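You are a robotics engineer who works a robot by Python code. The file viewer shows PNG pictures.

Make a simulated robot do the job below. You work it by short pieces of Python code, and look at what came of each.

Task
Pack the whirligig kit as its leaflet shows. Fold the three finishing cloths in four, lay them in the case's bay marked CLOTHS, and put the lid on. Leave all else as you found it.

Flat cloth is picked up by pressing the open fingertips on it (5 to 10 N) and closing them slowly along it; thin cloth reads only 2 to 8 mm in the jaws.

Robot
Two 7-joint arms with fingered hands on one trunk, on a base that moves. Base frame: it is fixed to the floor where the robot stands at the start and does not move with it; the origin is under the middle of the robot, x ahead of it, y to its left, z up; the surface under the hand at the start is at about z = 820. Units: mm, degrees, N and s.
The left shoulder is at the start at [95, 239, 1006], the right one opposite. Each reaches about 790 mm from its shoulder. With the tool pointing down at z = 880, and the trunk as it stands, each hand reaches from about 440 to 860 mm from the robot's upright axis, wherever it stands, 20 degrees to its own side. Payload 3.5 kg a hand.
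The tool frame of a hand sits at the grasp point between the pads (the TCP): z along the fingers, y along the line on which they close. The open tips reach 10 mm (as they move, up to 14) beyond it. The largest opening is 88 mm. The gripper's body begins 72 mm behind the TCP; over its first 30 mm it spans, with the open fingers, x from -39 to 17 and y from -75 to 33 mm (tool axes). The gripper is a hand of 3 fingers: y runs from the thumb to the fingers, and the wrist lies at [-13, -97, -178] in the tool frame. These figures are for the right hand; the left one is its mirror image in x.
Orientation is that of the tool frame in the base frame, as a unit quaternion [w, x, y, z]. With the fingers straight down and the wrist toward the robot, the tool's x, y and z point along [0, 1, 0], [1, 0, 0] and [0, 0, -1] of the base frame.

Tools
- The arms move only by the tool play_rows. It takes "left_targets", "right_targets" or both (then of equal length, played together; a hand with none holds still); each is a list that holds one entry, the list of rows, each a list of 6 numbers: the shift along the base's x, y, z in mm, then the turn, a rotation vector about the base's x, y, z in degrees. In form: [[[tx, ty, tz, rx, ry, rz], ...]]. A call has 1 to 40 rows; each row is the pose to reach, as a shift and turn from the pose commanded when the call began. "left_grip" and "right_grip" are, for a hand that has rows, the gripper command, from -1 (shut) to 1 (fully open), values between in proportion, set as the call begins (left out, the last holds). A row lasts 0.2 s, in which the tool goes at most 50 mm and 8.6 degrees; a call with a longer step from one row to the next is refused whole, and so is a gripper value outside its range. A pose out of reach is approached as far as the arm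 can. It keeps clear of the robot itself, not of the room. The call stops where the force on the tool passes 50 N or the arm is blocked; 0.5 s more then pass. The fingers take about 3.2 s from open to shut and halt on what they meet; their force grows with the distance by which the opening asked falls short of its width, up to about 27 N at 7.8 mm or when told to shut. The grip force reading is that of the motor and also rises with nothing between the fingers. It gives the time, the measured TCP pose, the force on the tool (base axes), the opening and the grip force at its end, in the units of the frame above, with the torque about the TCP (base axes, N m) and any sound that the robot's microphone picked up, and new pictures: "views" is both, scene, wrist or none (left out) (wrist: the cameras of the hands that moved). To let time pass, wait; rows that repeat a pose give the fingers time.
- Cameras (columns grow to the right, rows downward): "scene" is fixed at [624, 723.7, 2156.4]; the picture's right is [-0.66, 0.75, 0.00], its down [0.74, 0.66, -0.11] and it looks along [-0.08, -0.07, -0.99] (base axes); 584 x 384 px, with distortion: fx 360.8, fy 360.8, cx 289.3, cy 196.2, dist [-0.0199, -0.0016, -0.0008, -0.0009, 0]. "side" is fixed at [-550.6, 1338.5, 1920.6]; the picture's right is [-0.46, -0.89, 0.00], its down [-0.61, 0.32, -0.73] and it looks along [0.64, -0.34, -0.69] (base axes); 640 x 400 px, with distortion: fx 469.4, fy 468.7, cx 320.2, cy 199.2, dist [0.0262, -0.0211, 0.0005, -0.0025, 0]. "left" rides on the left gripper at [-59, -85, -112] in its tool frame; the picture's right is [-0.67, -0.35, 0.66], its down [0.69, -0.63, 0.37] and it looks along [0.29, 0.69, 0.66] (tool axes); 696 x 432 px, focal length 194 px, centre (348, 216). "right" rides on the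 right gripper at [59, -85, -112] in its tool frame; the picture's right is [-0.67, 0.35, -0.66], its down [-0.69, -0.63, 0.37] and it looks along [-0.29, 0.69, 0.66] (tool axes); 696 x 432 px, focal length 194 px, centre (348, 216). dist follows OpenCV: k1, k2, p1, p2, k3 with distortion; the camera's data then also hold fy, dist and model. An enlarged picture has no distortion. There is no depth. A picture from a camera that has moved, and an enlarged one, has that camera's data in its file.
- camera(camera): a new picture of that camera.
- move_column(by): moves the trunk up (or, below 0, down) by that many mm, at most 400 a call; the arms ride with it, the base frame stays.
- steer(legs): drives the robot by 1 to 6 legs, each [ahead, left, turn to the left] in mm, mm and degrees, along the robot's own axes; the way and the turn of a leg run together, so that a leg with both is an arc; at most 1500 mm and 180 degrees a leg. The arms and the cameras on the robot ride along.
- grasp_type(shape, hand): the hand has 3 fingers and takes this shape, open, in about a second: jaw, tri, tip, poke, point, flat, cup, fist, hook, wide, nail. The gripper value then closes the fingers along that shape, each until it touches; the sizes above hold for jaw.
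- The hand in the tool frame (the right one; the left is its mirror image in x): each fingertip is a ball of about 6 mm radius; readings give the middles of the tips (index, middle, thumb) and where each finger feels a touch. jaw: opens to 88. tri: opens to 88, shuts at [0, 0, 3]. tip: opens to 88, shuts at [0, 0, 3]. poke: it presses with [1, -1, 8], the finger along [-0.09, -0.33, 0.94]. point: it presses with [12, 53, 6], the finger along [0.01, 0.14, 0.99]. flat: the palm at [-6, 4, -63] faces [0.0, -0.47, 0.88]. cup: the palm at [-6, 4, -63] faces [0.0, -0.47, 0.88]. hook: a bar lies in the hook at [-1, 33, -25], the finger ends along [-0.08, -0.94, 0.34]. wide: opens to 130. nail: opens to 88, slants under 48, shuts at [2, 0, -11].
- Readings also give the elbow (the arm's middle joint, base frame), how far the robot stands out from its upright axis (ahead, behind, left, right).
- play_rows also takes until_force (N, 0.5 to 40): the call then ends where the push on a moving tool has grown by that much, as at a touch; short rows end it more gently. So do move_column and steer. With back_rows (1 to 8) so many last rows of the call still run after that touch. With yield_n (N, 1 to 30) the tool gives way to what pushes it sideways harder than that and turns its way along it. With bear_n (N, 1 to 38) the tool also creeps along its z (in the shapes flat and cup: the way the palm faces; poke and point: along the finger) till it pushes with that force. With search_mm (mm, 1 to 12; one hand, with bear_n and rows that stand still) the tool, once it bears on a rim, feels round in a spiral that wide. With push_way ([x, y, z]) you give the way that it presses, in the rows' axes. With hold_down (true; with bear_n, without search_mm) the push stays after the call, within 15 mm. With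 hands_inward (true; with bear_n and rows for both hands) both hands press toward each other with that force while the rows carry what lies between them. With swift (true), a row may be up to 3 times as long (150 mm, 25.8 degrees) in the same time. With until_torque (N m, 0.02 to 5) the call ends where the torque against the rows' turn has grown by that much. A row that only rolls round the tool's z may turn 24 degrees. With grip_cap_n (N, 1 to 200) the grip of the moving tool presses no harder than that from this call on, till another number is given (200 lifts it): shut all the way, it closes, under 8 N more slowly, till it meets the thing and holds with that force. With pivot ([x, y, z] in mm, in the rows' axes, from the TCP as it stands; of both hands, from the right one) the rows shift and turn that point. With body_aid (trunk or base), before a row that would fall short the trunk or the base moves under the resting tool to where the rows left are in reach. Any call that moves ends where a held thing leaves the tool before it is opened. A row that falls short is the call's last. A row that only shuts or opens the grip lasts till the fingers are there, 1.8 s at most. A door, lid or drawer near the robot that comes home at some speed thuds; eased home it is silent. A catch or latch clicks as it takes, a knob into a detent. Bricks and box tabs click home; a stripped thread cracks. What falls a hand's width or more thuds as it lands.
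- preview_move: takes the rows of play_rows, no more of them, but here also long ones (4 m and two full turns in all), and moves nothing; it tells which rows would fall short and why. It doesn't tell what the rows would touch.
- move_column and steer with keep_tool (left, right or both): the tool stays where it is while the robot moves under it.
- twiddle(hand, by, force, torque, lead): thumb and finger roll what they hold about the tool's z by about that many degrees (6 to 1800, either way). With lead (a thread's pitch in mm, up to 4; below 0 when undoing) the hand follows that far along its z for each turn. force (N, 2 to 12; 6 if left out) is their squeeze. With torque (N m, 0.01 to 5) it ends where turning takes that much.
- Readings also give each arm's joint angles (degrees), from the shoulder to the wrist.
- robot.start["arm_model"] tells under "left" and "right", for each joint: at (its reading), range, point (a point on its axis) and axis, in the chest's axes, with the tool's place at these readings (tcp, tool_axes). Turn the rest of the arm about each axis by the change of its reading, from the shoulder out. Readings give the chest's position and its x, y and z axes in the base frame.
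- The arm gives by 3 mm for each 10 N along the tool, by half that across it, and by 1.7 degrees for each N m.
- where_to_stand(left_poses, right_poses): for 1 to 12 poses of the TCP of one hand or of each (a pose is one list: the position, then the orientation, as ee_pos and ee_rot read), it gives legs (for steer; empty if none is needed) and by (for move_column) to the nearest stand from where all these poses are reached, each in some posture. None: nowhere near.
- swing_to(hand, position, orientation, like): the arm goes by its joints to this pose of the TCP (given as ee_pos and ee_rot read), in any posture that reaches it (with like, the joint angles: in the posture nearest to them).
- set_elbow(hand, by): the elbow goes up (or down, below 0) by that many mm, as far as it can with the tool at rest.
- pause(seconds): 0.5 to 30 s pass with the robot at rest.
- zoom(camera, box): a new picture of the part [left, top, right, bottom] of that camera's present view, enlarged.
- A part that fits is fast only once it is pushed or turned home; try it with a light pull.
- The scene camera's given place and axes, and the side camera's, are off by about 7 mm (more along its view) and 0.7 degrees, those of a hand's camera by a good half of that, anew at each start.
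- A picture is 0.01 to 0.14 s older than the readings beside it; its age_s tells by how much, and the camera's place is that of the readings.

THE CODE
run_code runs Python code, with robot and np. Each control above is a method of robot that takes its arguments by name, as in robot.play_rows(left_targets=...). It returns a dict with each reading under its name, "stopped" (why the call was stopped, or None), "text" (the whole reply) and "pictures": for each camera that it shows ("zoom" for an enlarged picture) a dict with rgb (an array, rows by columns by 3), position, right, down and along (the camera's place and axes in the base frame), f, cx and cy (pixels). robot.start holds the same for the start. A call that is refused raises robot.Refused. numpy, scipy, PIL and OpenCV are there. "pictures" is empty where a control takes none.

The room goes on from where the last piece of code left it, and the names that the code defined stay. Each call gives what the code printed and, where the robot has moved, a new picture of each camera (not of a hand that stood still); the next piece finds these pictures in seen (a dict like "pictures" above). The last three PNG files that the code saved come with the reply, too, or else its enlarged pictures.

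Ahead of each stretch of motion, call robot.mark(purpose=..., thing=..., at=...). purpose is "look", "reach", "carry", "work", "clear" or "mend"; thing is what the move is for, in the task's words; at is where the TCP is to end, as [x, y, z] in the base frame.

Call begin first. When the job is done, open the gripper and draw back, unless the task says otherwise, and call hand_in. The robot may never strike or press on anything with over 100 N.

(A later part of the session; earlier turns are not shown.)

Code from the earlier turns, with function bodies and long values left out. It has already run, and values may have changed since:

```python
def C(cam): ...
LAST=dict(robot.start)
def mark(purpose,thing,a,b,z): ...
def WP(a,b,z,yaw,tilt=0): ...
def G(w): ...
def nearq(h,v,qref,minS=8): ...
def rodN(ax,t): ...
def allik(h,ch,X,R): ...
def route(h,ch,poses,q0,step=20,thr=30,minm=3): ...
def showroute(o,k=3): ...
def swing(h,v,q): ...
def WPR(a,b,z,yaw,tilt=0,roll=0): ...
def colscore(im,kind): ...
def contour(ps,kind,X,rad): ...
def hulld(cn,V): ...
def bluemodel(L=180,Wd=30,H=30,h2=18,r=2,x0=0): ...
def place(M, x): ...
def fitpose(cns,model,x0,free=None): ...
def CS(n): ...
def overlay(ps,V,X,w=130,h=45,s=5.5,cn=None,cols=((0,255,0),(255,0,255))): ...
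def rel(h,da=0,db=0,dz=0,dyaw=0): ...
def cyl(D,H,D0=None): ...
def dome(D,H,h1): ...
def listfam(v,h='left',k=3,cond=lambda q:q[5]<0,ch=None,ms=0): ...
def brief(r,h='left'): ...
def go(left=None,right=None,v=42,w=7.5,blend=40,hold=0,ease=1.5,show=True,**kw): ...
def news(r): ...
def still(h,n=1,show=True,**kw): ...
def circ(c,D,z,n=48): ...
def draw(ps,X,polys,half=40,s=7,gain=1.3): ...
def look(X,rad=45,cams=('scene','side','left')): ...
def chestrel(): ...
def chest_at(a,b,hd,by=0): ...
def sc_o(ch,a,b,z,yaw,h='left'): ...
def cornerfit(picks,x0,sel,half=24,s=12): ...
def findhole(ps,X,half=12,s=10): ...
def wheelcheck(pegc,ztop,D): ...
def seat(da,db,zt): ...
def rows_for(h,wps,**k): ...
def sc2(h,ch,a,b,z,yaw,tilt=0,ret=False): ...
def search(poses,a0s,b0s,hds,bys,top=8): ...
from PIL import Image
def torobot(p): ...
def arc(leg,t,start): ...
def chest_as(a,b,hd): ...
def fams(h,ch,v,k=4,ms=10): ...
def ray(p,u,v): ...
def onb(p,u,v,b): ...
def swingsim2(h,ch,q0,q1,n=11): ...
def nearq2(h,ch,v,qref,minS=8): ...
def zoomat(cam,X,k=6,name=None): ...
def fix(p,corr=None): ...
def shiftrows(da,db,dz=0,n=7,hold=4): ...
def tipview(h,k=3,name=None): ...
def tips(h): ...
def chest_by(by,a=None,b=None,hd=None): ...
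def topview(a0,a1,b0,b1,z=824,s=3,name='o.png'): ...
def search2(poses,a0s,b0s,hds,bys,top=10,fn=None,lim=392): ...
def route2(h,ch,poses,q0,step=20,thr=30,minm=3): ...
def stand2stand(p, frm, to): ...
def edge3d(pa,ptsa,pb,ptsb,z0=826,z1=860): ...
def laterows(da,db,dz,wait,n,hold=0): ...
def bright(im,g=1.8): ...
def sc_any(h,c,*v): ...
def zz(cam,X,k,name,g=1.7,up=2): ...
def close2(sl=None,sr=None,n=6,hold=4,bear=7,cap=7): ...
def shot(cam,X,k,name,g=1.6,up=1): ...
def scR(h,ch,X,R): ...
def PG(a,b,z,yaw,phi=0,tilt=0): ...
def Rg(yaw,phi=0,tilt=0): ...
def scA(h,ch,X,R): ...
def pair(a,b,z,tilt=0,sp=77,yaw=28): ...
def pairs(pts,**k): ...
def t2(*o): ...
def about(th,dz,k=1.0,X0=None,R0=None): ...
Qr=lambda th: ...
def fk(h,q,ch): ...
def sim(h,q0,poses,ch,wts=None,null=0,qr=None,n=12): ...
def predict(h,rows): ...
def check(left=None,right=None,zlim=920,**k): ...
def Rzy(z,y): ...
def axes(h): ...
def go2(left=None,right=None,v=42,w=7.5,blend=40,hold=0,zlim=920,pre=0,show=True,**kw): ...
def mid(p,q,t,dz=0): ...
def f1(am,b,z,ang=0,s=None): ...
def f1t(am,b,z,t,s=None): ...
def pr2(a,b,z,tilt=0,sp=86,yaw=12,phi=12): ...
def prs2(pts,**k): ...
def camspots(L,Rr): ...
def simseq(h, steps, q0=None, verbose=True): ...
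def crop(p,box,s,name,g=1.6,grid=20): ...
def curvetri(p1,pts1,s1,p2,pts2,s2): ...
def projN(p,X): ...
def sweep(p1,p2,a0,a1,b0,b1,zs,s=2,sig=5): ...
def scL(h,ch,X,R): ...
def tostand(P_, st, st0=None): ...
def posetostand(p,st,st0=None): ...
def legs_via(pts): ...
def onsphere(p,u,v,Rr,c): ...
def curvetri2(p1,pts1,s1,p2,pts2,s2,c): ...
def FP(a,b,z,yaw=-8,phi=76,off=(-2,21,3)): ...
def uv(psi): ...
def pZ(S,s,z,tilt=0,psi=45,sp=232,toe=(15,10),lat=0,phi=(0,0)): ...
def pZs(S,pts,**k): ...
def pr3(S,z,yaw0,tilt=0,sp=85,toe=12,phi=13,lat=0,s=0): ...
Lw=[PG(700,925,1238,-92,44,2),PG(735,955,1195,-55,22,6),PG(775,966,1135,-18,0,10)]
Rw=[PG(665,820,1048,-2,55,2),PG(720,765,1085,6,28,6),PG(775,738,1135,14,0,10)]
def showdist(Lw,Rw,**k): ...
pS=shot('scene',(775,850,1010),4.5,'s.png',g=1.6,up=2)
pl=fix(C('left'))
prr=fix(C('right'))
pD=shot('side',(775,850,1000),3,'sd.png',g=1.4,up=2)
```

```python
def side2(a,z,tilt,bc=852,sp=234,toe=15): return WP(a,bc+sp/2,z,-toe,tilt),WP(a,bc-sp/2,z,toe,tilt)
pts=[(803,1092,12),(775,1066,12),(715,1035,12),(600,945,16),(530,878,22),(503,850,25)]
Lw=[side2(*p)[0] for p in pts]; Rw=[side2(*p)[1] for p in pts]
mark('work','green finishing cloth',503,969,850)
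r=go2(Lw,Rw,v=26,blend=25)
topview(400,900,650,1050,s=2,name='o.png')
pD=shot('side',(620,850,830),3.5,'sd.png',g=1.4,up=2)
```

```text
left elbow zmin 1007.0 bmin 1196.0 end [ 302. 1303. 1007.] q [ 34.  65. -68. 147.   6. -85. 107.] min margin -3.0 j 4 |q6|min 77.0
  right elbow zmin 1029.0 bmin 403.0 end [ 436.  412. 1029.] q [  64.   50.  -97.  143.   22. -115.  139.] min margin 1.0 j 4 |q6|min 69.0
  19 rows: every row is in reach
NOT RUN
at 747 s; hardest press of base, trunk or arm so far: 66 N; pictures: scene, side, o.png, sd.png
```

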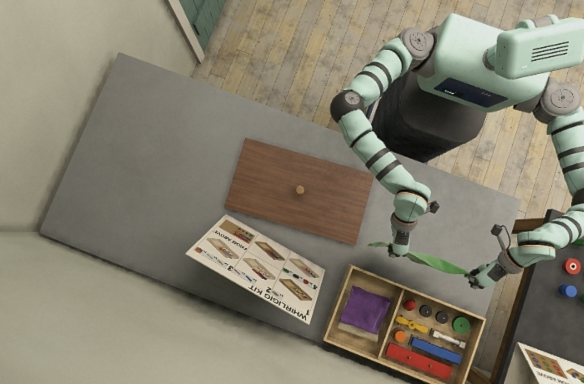

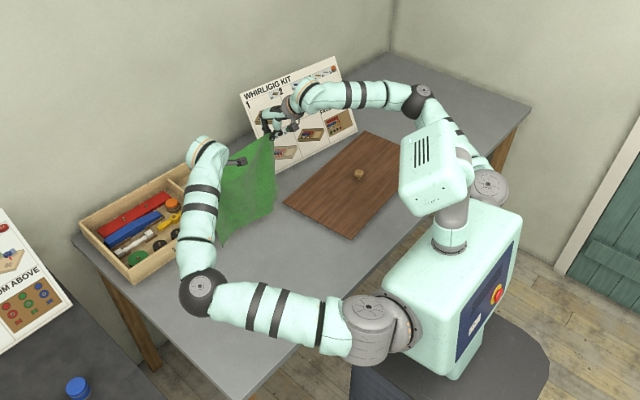

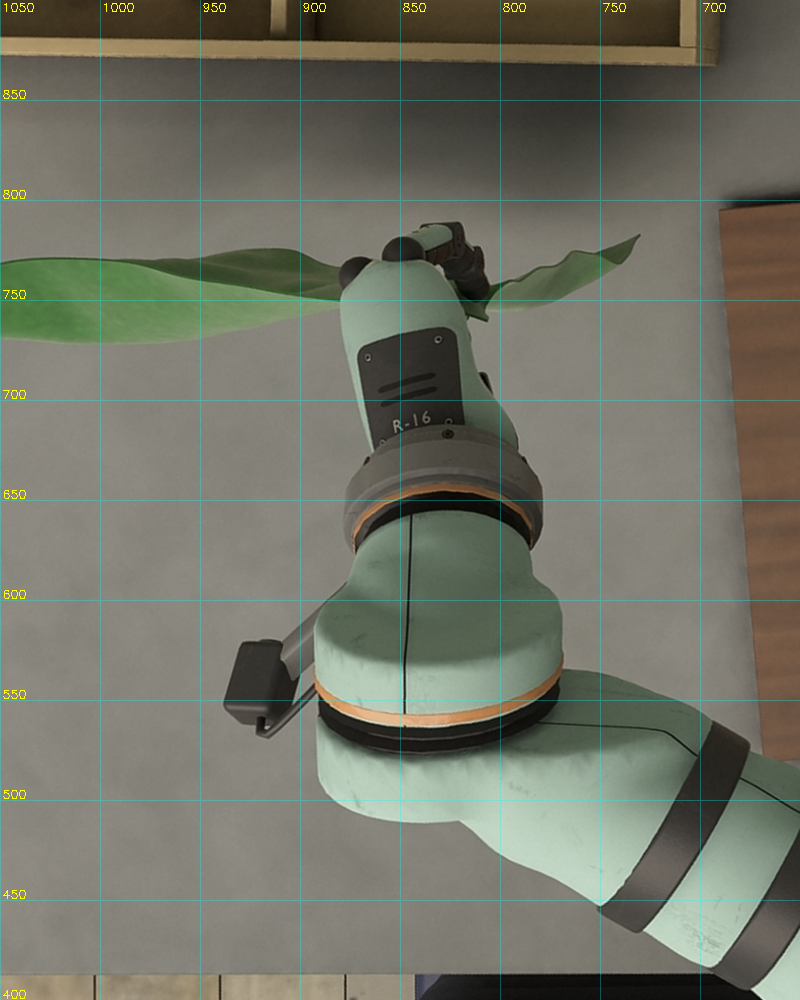

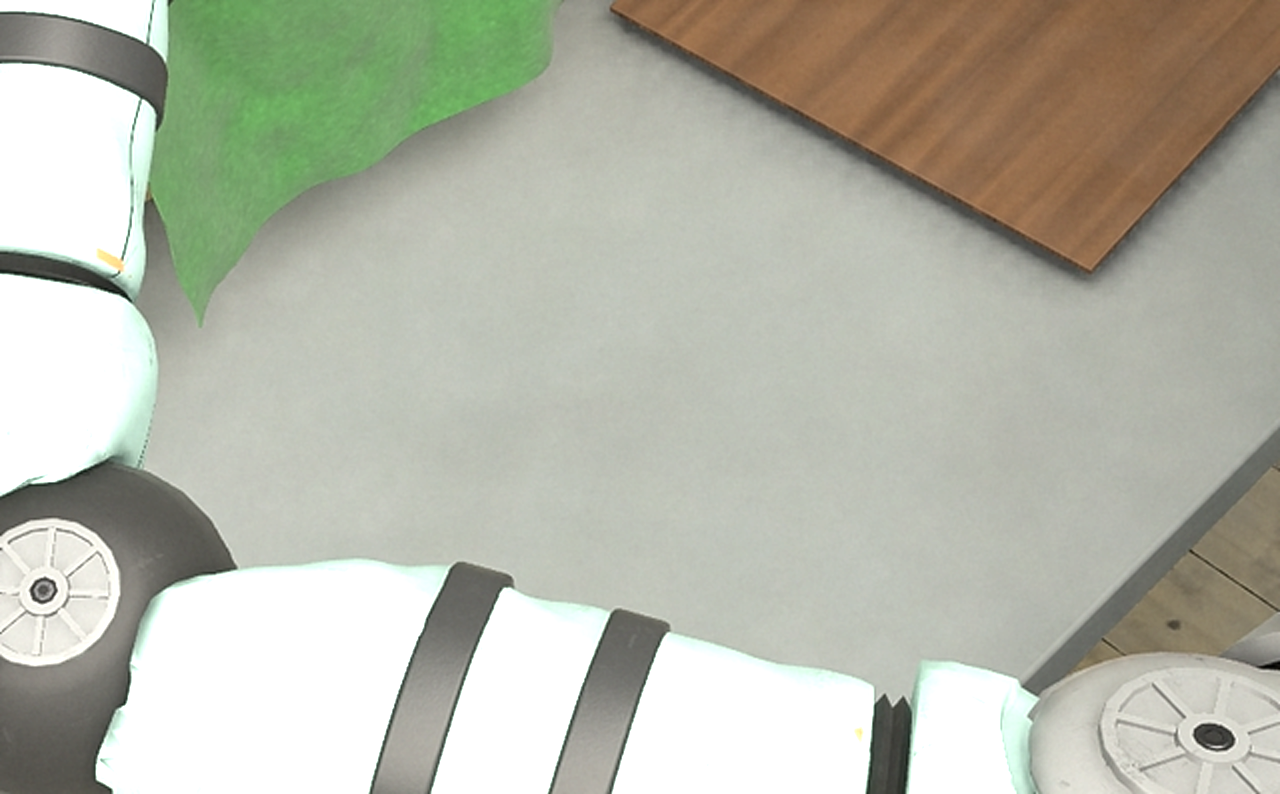

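```python
pts=[(805,1092,12),(780,1067,12),(722,1035,10),(612,942,8),(545,876,8),(520,848,8)]
Lw=[side2(*p)[0] for p in pts]; Rw=[side2(*p)[1] for p in pts]
mark('work','green finishing cloth',520,969,848)
r=go2(Lw,Rw,v=26,blend=25)
if r is not None:
    topview(400,900,650,1050,s=2,name='o.png')
    pD=shot('side',(620,850,830),3.5,'sd.png',g=1.4,up=2)
```

```text
left elbow zmin 1043.0 bmin 1195.0 end [ 354. 1292. 1043.] q [ 49.  65. -66. 142.  41. -88. 103.] min margin 2.0 j 4 |q6|min 77.0
  right elbow zmin 1087.0 bmin 410.0 end [ 461.  418. 1087.] q [  76.   52.  -92.  139.   47. -100.  131.] min margin 5.0 j 4 |q6|min 68.0
  18 rows: every row is in reach
NOT RUN
at 747 s; hardest press of base, trunk or arm so far: 66 N; pictures: scene, side
```

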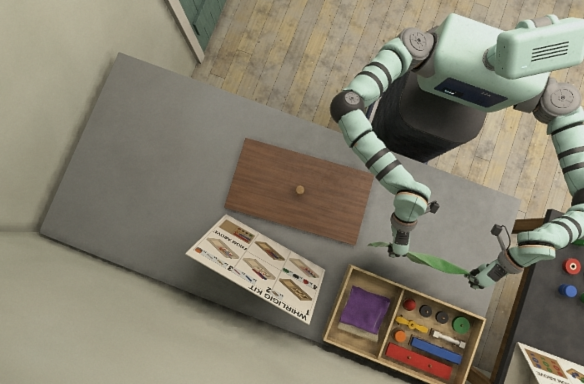

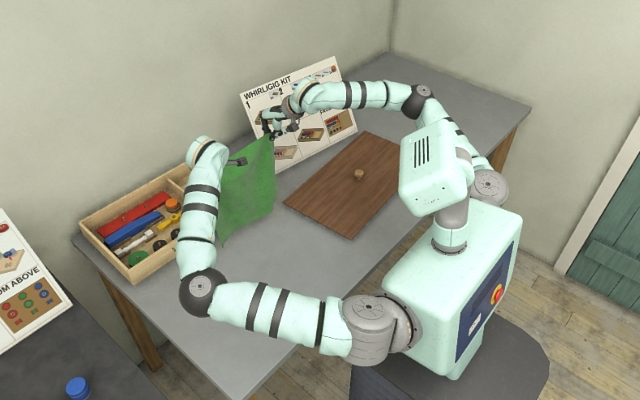

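```python
pts=[(805,1092,12,852,234,15),(778,1066,12,852,234,16),(718,1035,9,852,234,18),(602,940,3,852,234,22),(530,875,-2,852,234,25),(502,846,-4,852,234,25)]
Lw=[side2(*p)[0] for p in pts]; Rw=[side2(*p)[1] for p in pts]
mark('work','green finishing cloth',502,969,846)
r=go2(Lw,Rw,v=26,blend=25)
if r is not None:
    topview(400,900,650,1050,s=2,name='o.png')
    pD=shot('side',(620,850,830),3.5,'sd.png',g=1.4,up=2)
```

```text
left elbow zmin 1065.0 bmin 1195.0 end [ 365. 1292. 1065.] q [ 54.  67. -65. 140.  60. -82.  88.] min margin 4.0 j 4 |q6|min 76.0
  right elbow zmin 1109.0 bmin 403.0 end [ 460.  411. 1109.] q [ 79.  55. -90. 137.  58. -85. 112.] min margin 7.0 j 4 |q6|min 68.0
  19 rows: every row is in reach
t 751.5 stopped: None base [129.3 814.2   1. ] chest z 1138.0
  left [501.6 970.  845.5] yaw/tilt/roll (np.float64(-24.8), -4.3, -0.2) F [-0.2 -2.5 -0.6] w 0.0 gf 6.9 q [ 53  67 -64 140  60 -82  87] elbow [ 361. 1295. 1063.]
  right [501.6 734.4 845.9] yaw/tilt/roll (np.float64(25.0), -3.8, -0.1) F [-0.1 -1.1 -0.3] w 0.0 gf 6.7 q [ 80  55 -90 137  58 -84 112] elbow [ 459.  412. 1112.]
at 752 s; hardest press of base, trunk or arm so far: 66 N; pictures: scene, right, left, side, o.png, sd.png
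```

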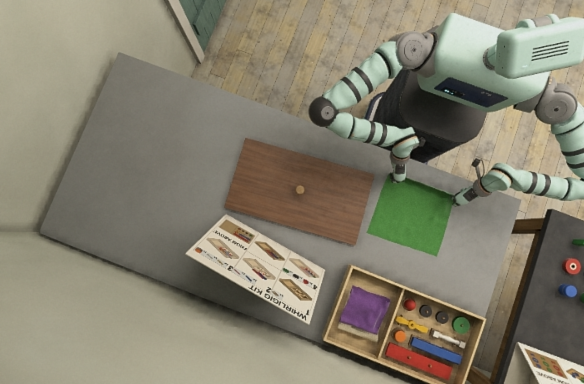

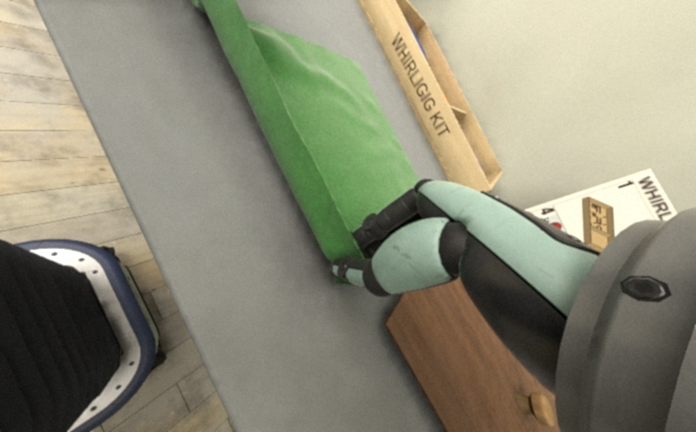

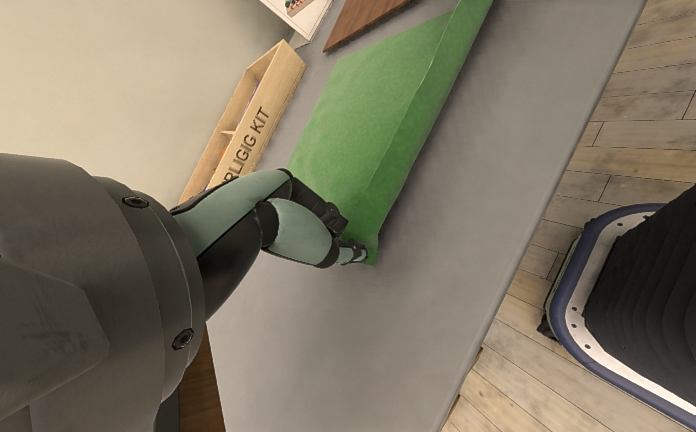

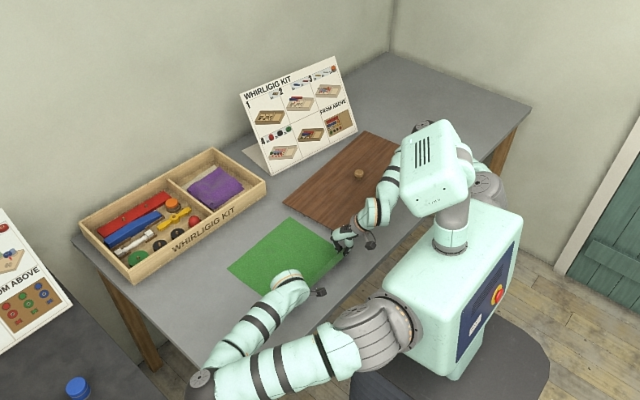

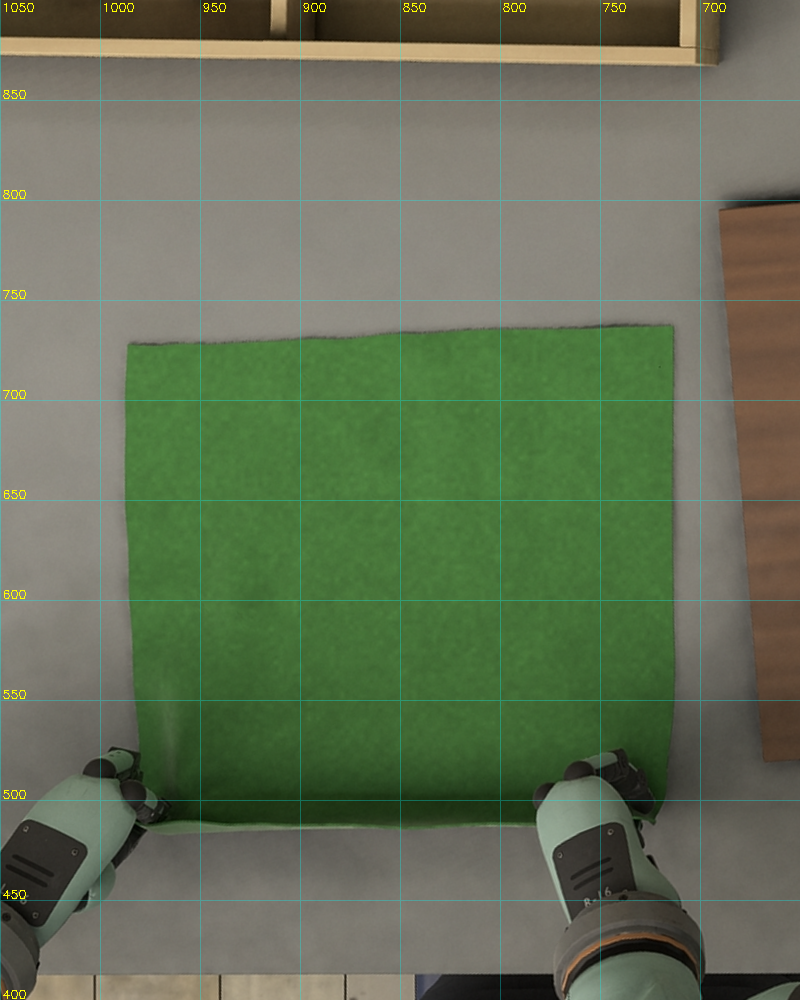

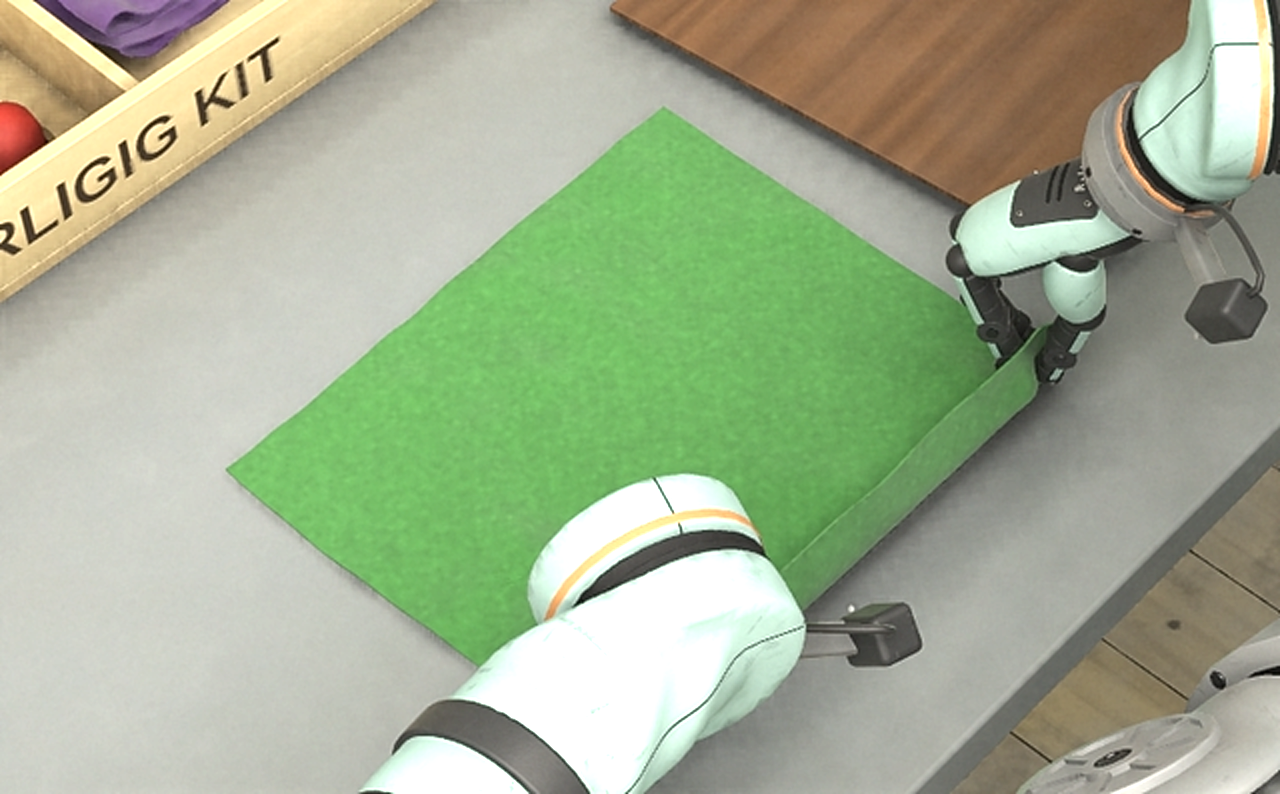

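```python
mark('clear','green finishing cloth',478,969,880)
pts=[(490,846,-8,852,234,26),(474,850,-14,852,236,28),(476,878,-15,852,240,34)]
Lw=[side2(*p)[0] for p in pts]; Rw=[side2(*p)[1] for p in pts]
r=go2(Lw,Rw,v=7,blend=8,left_grip=G(46),right_grip=G(46))
if r is not None:
    topview(400,900,650,1050,s=2,name='o.png')
    pD=shot('side',(620,850,830),3.5,'sd.png',g=1.4,up=2)
```

```text
left elbow zmin 1064.0 bmin 1285.0 end [ 382. 1288. 1101.] q [ 64.  69. -65. 140.  83. -86.  78.] min margin 4.0 j 4 |q6|min 82.0
  right elbow zmin 1112.0 bmin 412.0 end [ 466.  418. 1155.] q [ 89.  57. -89. 137.  79. -80.  97.] min margin 7.0 j 4 |q6|min 80.0
  10 rows: every row is in reach
t 753.9 stopped: None base [129.3 814.2   1. ] chest z 1138.0
  left [476.3 972.2 877.5] yaw/tilt/roll (np.float64(-33.9), -14.9, 0.1) F [-2.1 -0.9 -1.5] w 45.1 gf 0.2 q [ 64  69 -65 140  83 -87  78] elbow [ 382. 1289. 1100.]
  right [476.3 732.7 878.5] yaw/tilt/roll (np.float64(33.8), -15.1, 0.0) F [-1.1 -0.6 -1. ] w 44.2 gf 0.1 q [ 89  57 -89 137  79 -80  97] elbow [ 466.  419. 1155.]
at 754 s; hardest press of base, trunk or arm so far: 66 N; pictures: scene, right, left, side, o.png, sd.png
```

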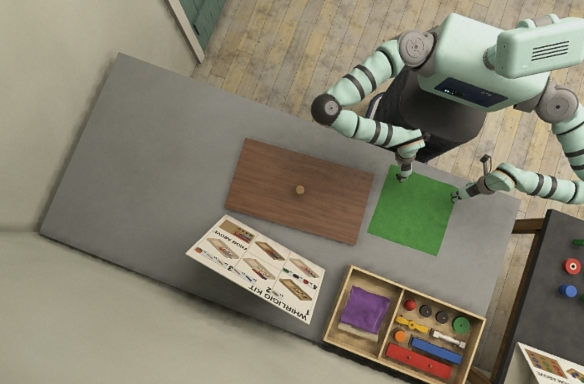

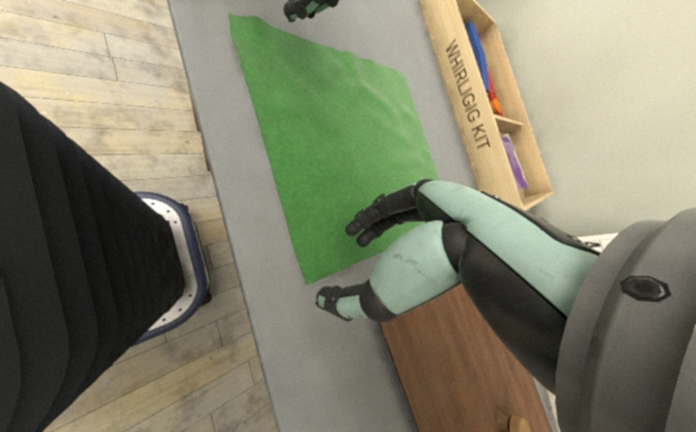

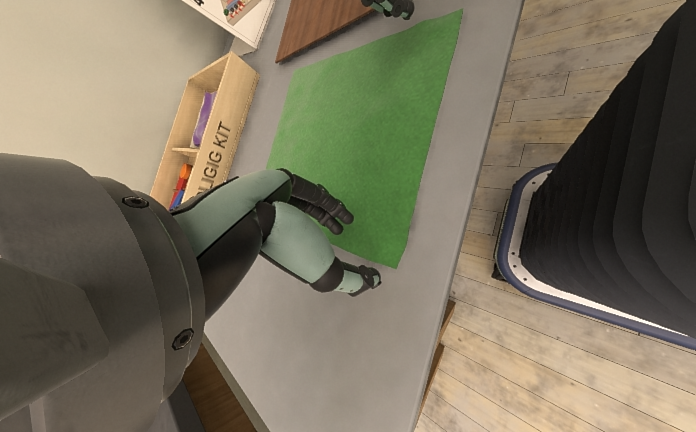

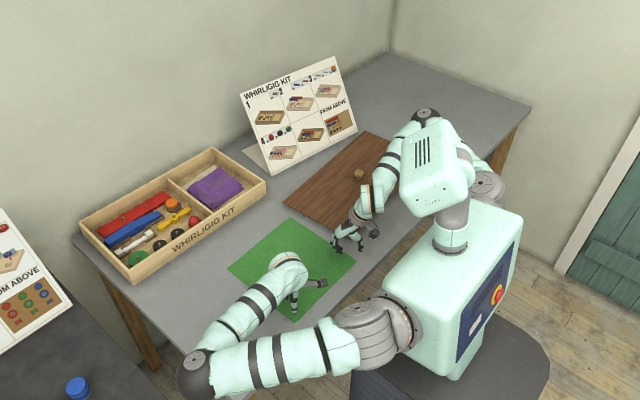

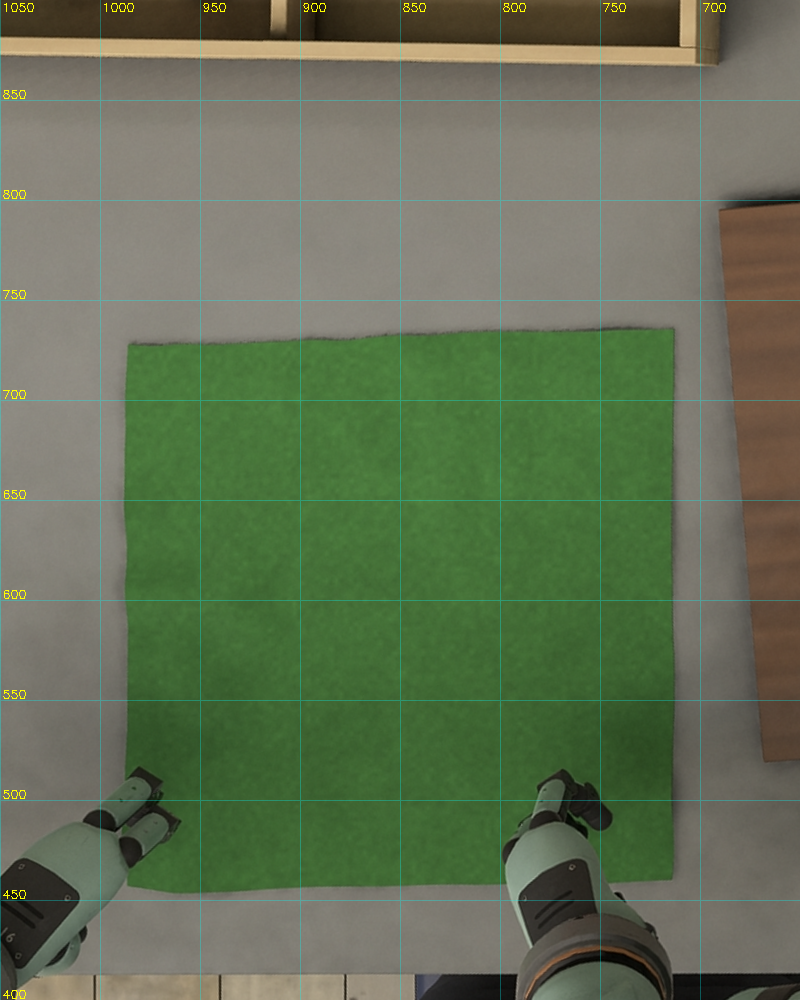

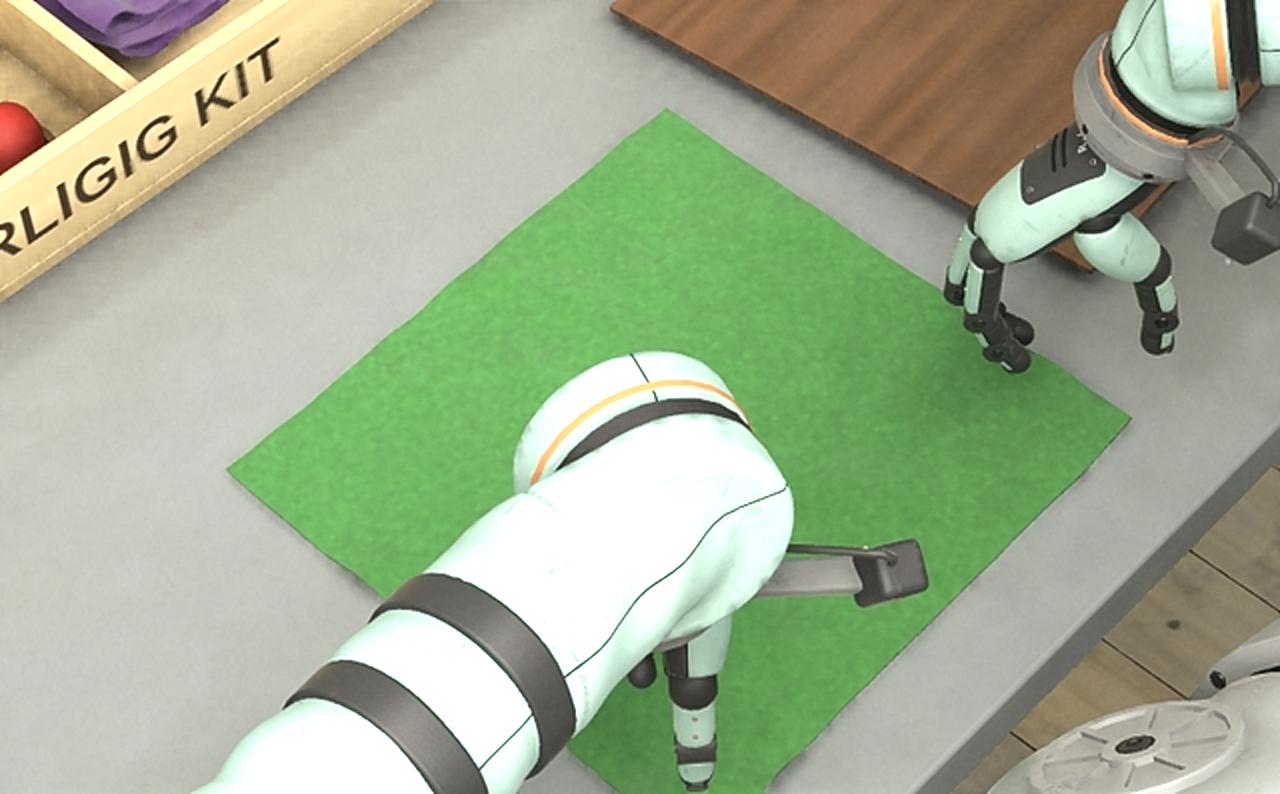

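```python
mark('reach','green finishing cloth',711,850,834)
sp=231
Lf,Rf=f1(595,850,850)
Lw=[WP(600,920,885,-62,-6),f1(595,850,872)[0],f1(595,850,834)[0]]
Rw=[WP(478,790,885,60,-8),f1(595,850,872)[1],f1(595,850,834)[1]]
showdist(Lw,Rw,v=40,w=7.5,blend=30)
r=go2(Lw,Rw,v=38,blend=25,left_grip=G(50),right_grip=G(50))
if r is not None:
    print(tips('left'),tips('right'))
    topview(400,900,650,1050,s=2,name='o.png')
```

```text
[(230, 200), (206, 202), (188, 209), (178, 221), (176, 234), (180, 248), (194, 263), (216, 279), (231, 288), (231, 288)]
  left elbow zmin 1036.0 bmin 1100.0 end [ 479. 1100. 1036.] q [ 72.  27. -54.  56. 118. -79. -37.] min margin 5.0 j 4 |q6|min 70.0
  right elbow zmin 1085.0 bmin 419.0 end [ 487.  473. 1085.] q [ 80.  42. -86. 118.  77. -47.  23.] min margin 7.0 j 4 |q6|min 47.0
  11 rows: every row is in reach
t 756.7 stopped: None base [129.3 814.2   1. ] chest z 1138.0
  left [710.3 849.6 833.6] yaw/tilt/roll (np.float64(-90.0), 0.1, -0.0) F [ 0.5 -1.6 -0.3] w 48.7 gf 0.1 q [ 72  27 -54  56 118 -79 -37] elbow [ 479. 1102. 1036.]
  right [479.4 849.3 833.6] yaw/tilt/roll (np.float64(88.2), -0.1, -0.3) F [ 0.9 -0.5  0.6] w 49.0 gf 0.1 q [ 80  42 -86 118  76 -48  24] elbow [ 485.  473. 1085.]
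[[705.5 817.8 830.8]
 [719.6 818.9 831.3]
 [710.  880.4 831.8]] [[474.5 879.7 829.6]
 [489.  878.8 830.5]
 [478.3 816.6 830.8]]
at 757 s; hardest press of base, trunk or arm so far: 66 N; pictures: scene, right, left, side, o.png
```

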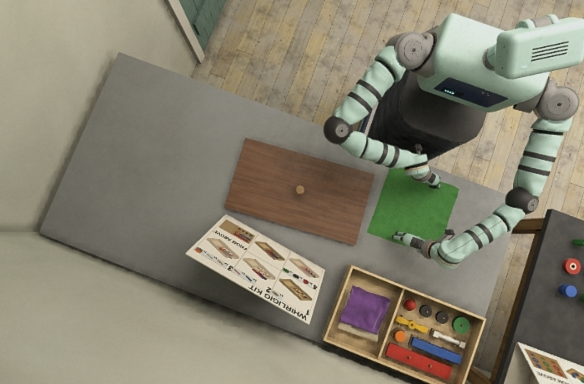

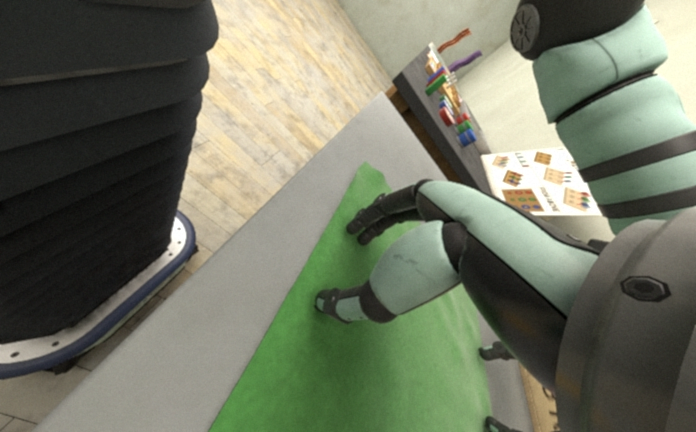

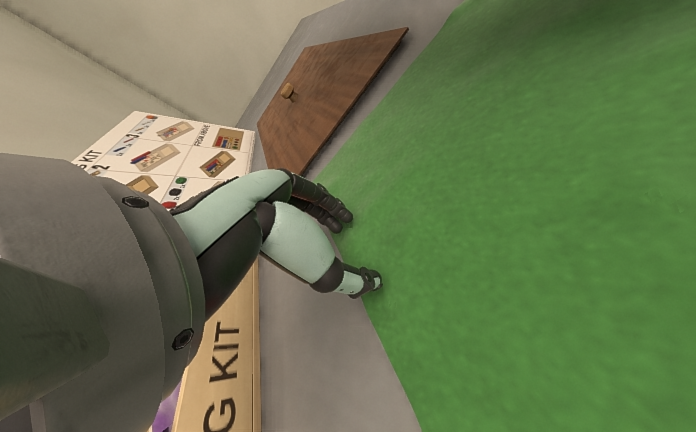

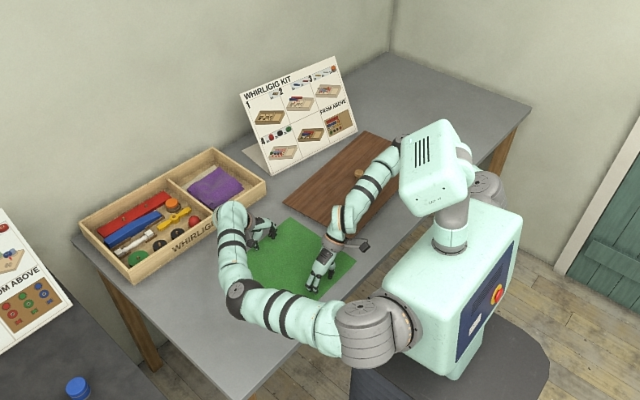

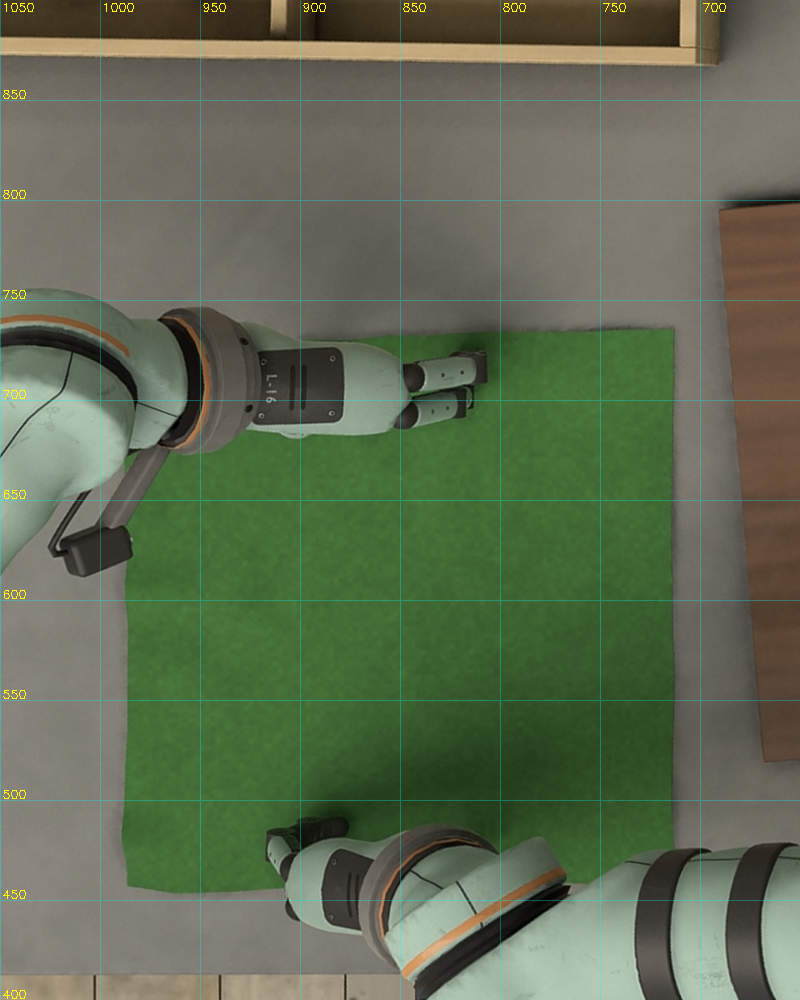

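```python
mark('work','green finishing cloth',711,850,830)
r=still(['left','right'],3,bear_n=7)
r=close2((-1,0),(1,0),n=6,hold=6,bear=7,cap=7)
topview(400,900,650,1050,s=2,name='o.png')
p=shot('left',(700,850,835),2.5,'l.png',g=1.4); p=shot('right',(480,850,835),2.5,'r.png',g=1.4)
```

```text
t 757.8 stopped: None base [129.3 814.2   1. ] chest z 1138.3
  left [710.6 849.2 830.4] yaw/tilt/roll (np.float64(-90.0), 0.3, 0.2) F [ 0.8 -0.6  9. ] w 49.3 gf 0.0 q [ 72  26 -54  55 117 -78 -38] elbow [ 478. 1100. 1034.]
  right [479.7 849.  830.5] yaw/tilt/roll (np.float64(88.1), 0.3, -0.4) F [ 1.5 -1.4  9. ] w 49.3 gf 0.0 q [ 79  42 -86 118  76 -47  23] elbow [ 485.  473. 1082.]
  >> {'hardest press of base, trunk or arm so far': '66 N'}
t 762.6 stopped: None base [129.3 814.2   1. ] chest z 1138.0
  left [710.  849.4 831.1] yaw/tilt/roll (np.float64(-90.0), 0.0, 0.1) F [0.1 0.3 7. ] w 0.0 gf 6.5 q [ 72  26 -54  56 117 -79 -37] elbow [ 478. 1100. 1034.]
  right [480.4 849.  831.1] yaw/tilt/roll (np.float64(88.2), 0.1, -0.4) F [ 0.8 -0.4  6.3] w 0.0 gf 6.7 q [ 79  42 -86 118  76 -48  24] elbow [ 485.  474. 1083.]
  >> {'hardest press of base, trunk or arm so far': '66 N'}
left tips [[-5.1, -0.2, 2.7], [8.7, 0.5, 4.3], [-0.6, -12.0, 2.5]]
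right tips [[4.2, 0.7, 2.6], [-9.0, 2.1, 4.3], [-2.1, -10.7, 2.2]]
at 763 s; hardest press of base, trunk or arm so far: 66 N; pictures: scene, right, left, side, o.png, l.png, r.png
```

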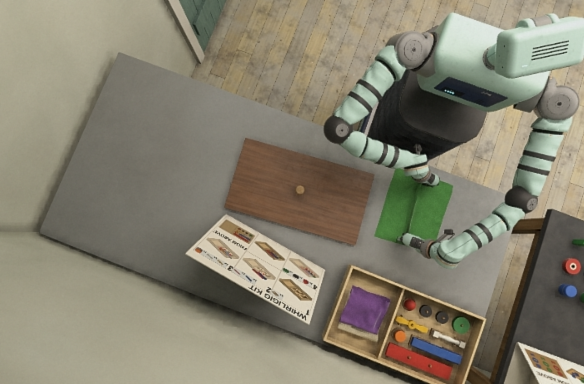

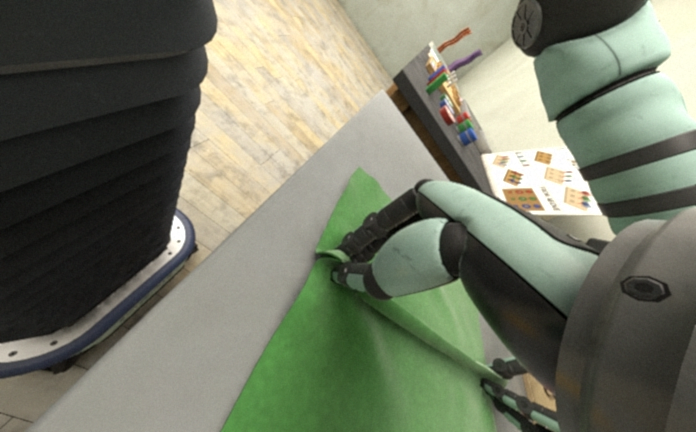

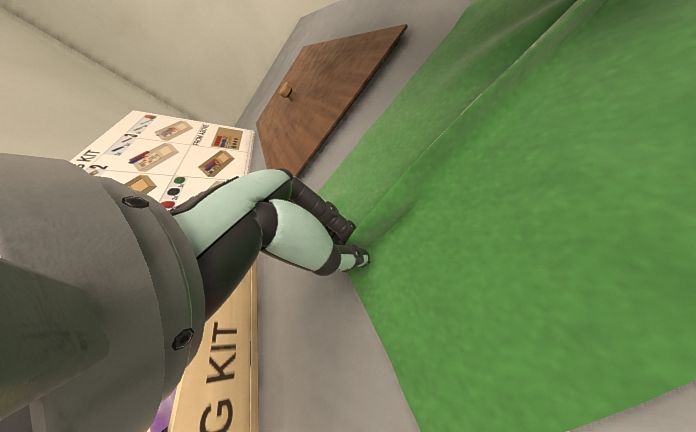

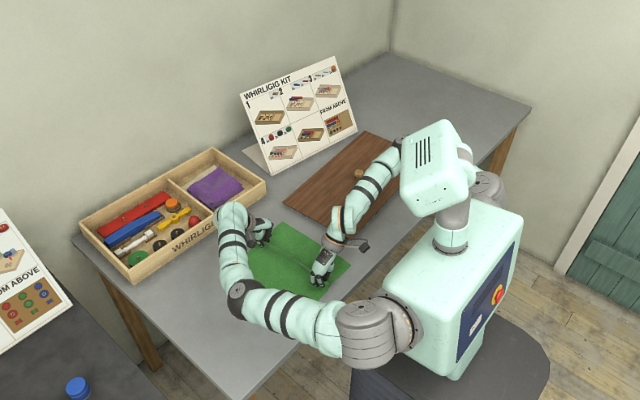

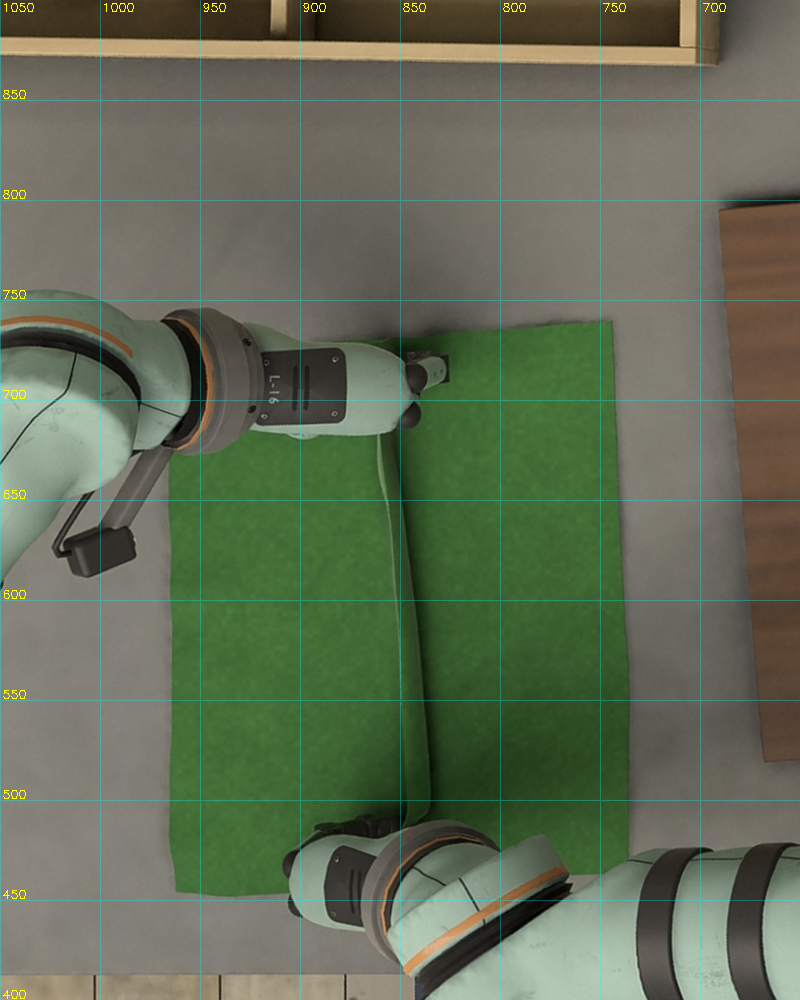

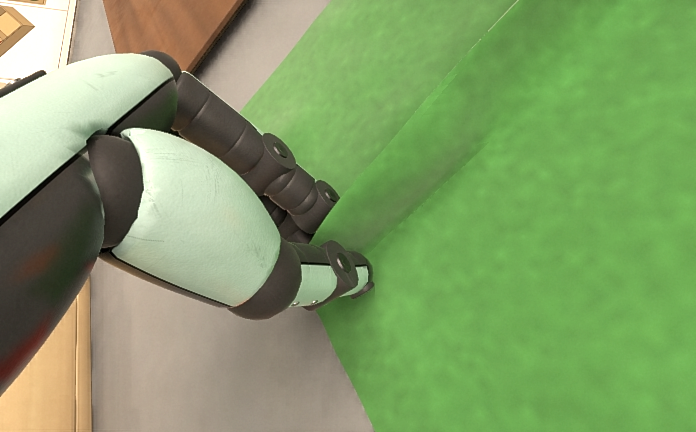

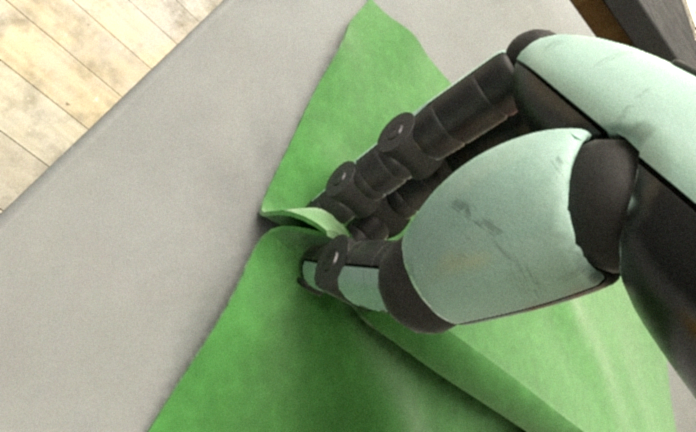

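```python
sp=229
pts=[(595,849,850),(595,845,920),(595,838,975)]
Lw=[f1(*p)[0] for p in pts]; Rw=[f1(*p)[1] for p in pts]
mark('work','green finishing cloth',710,838,975)
r=go2(Lw,Rw,v=22)
print(LAST['left_fingertips'],LAST['right_fingertips'])
pD=shot('side',(595,840,900),4,'sd.png',g=1.4,up=2)
pS=shot('scene',(595,840,900),5,'s.png',g=1.6,up=2)
```

```text
left elbow zmin 1036.0 bmin 1099.0 end [ 496. 1107. 1110.] q [ 85.  32. -53.  63. 127. -89. -21.] min margin 37.0 j 5 |q6|min 79.0
  right elbow zmin 1085.0 bmin 454.0 end [ 482.  454. 1189.] q [ 97.  51. -78. 125. 102. -54.  24.] min margin 19.0 j 4 |q6|min 48.0
  9 rows: every row is in reach
t 765.4 stopped: None base [129.3 814.2   1. ] chest z 1138.0
  left [708.5 838.3 971.8] yaw/tilt/roll (np.float64(-90.0), 0.0, 0.0) F [ 2.7 -0.5 -1.3] w 0.0 gf 6.7 q [ 84  32 -52  64 126 -90 -20] elbow [ 494. 1112. 1105.]
  right [480.4 838.1 972.2] yaw/tilt/roll (np.float64(88.2), -0.2, 0.2) F [0.1 1.  0.2] w 0.0 gf 7.0 q [ 97  51 -79 126 102 -54  24] elbow [ 483.  457. 1189.]
[[-5.1, -0.2, 2.7], [8.7, 0.5, 4.3], [-0.6, -12.0, 2.5]] [[4.2, 0.7, 2.6], [-9.0, 2.1, 4.3], [-1.7, -10.1, 3.4]]
at 767 s; hardest press of base, trunk or arm so far: 66 N; pictures: scene, right, left, side, sd.png, s.png
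```

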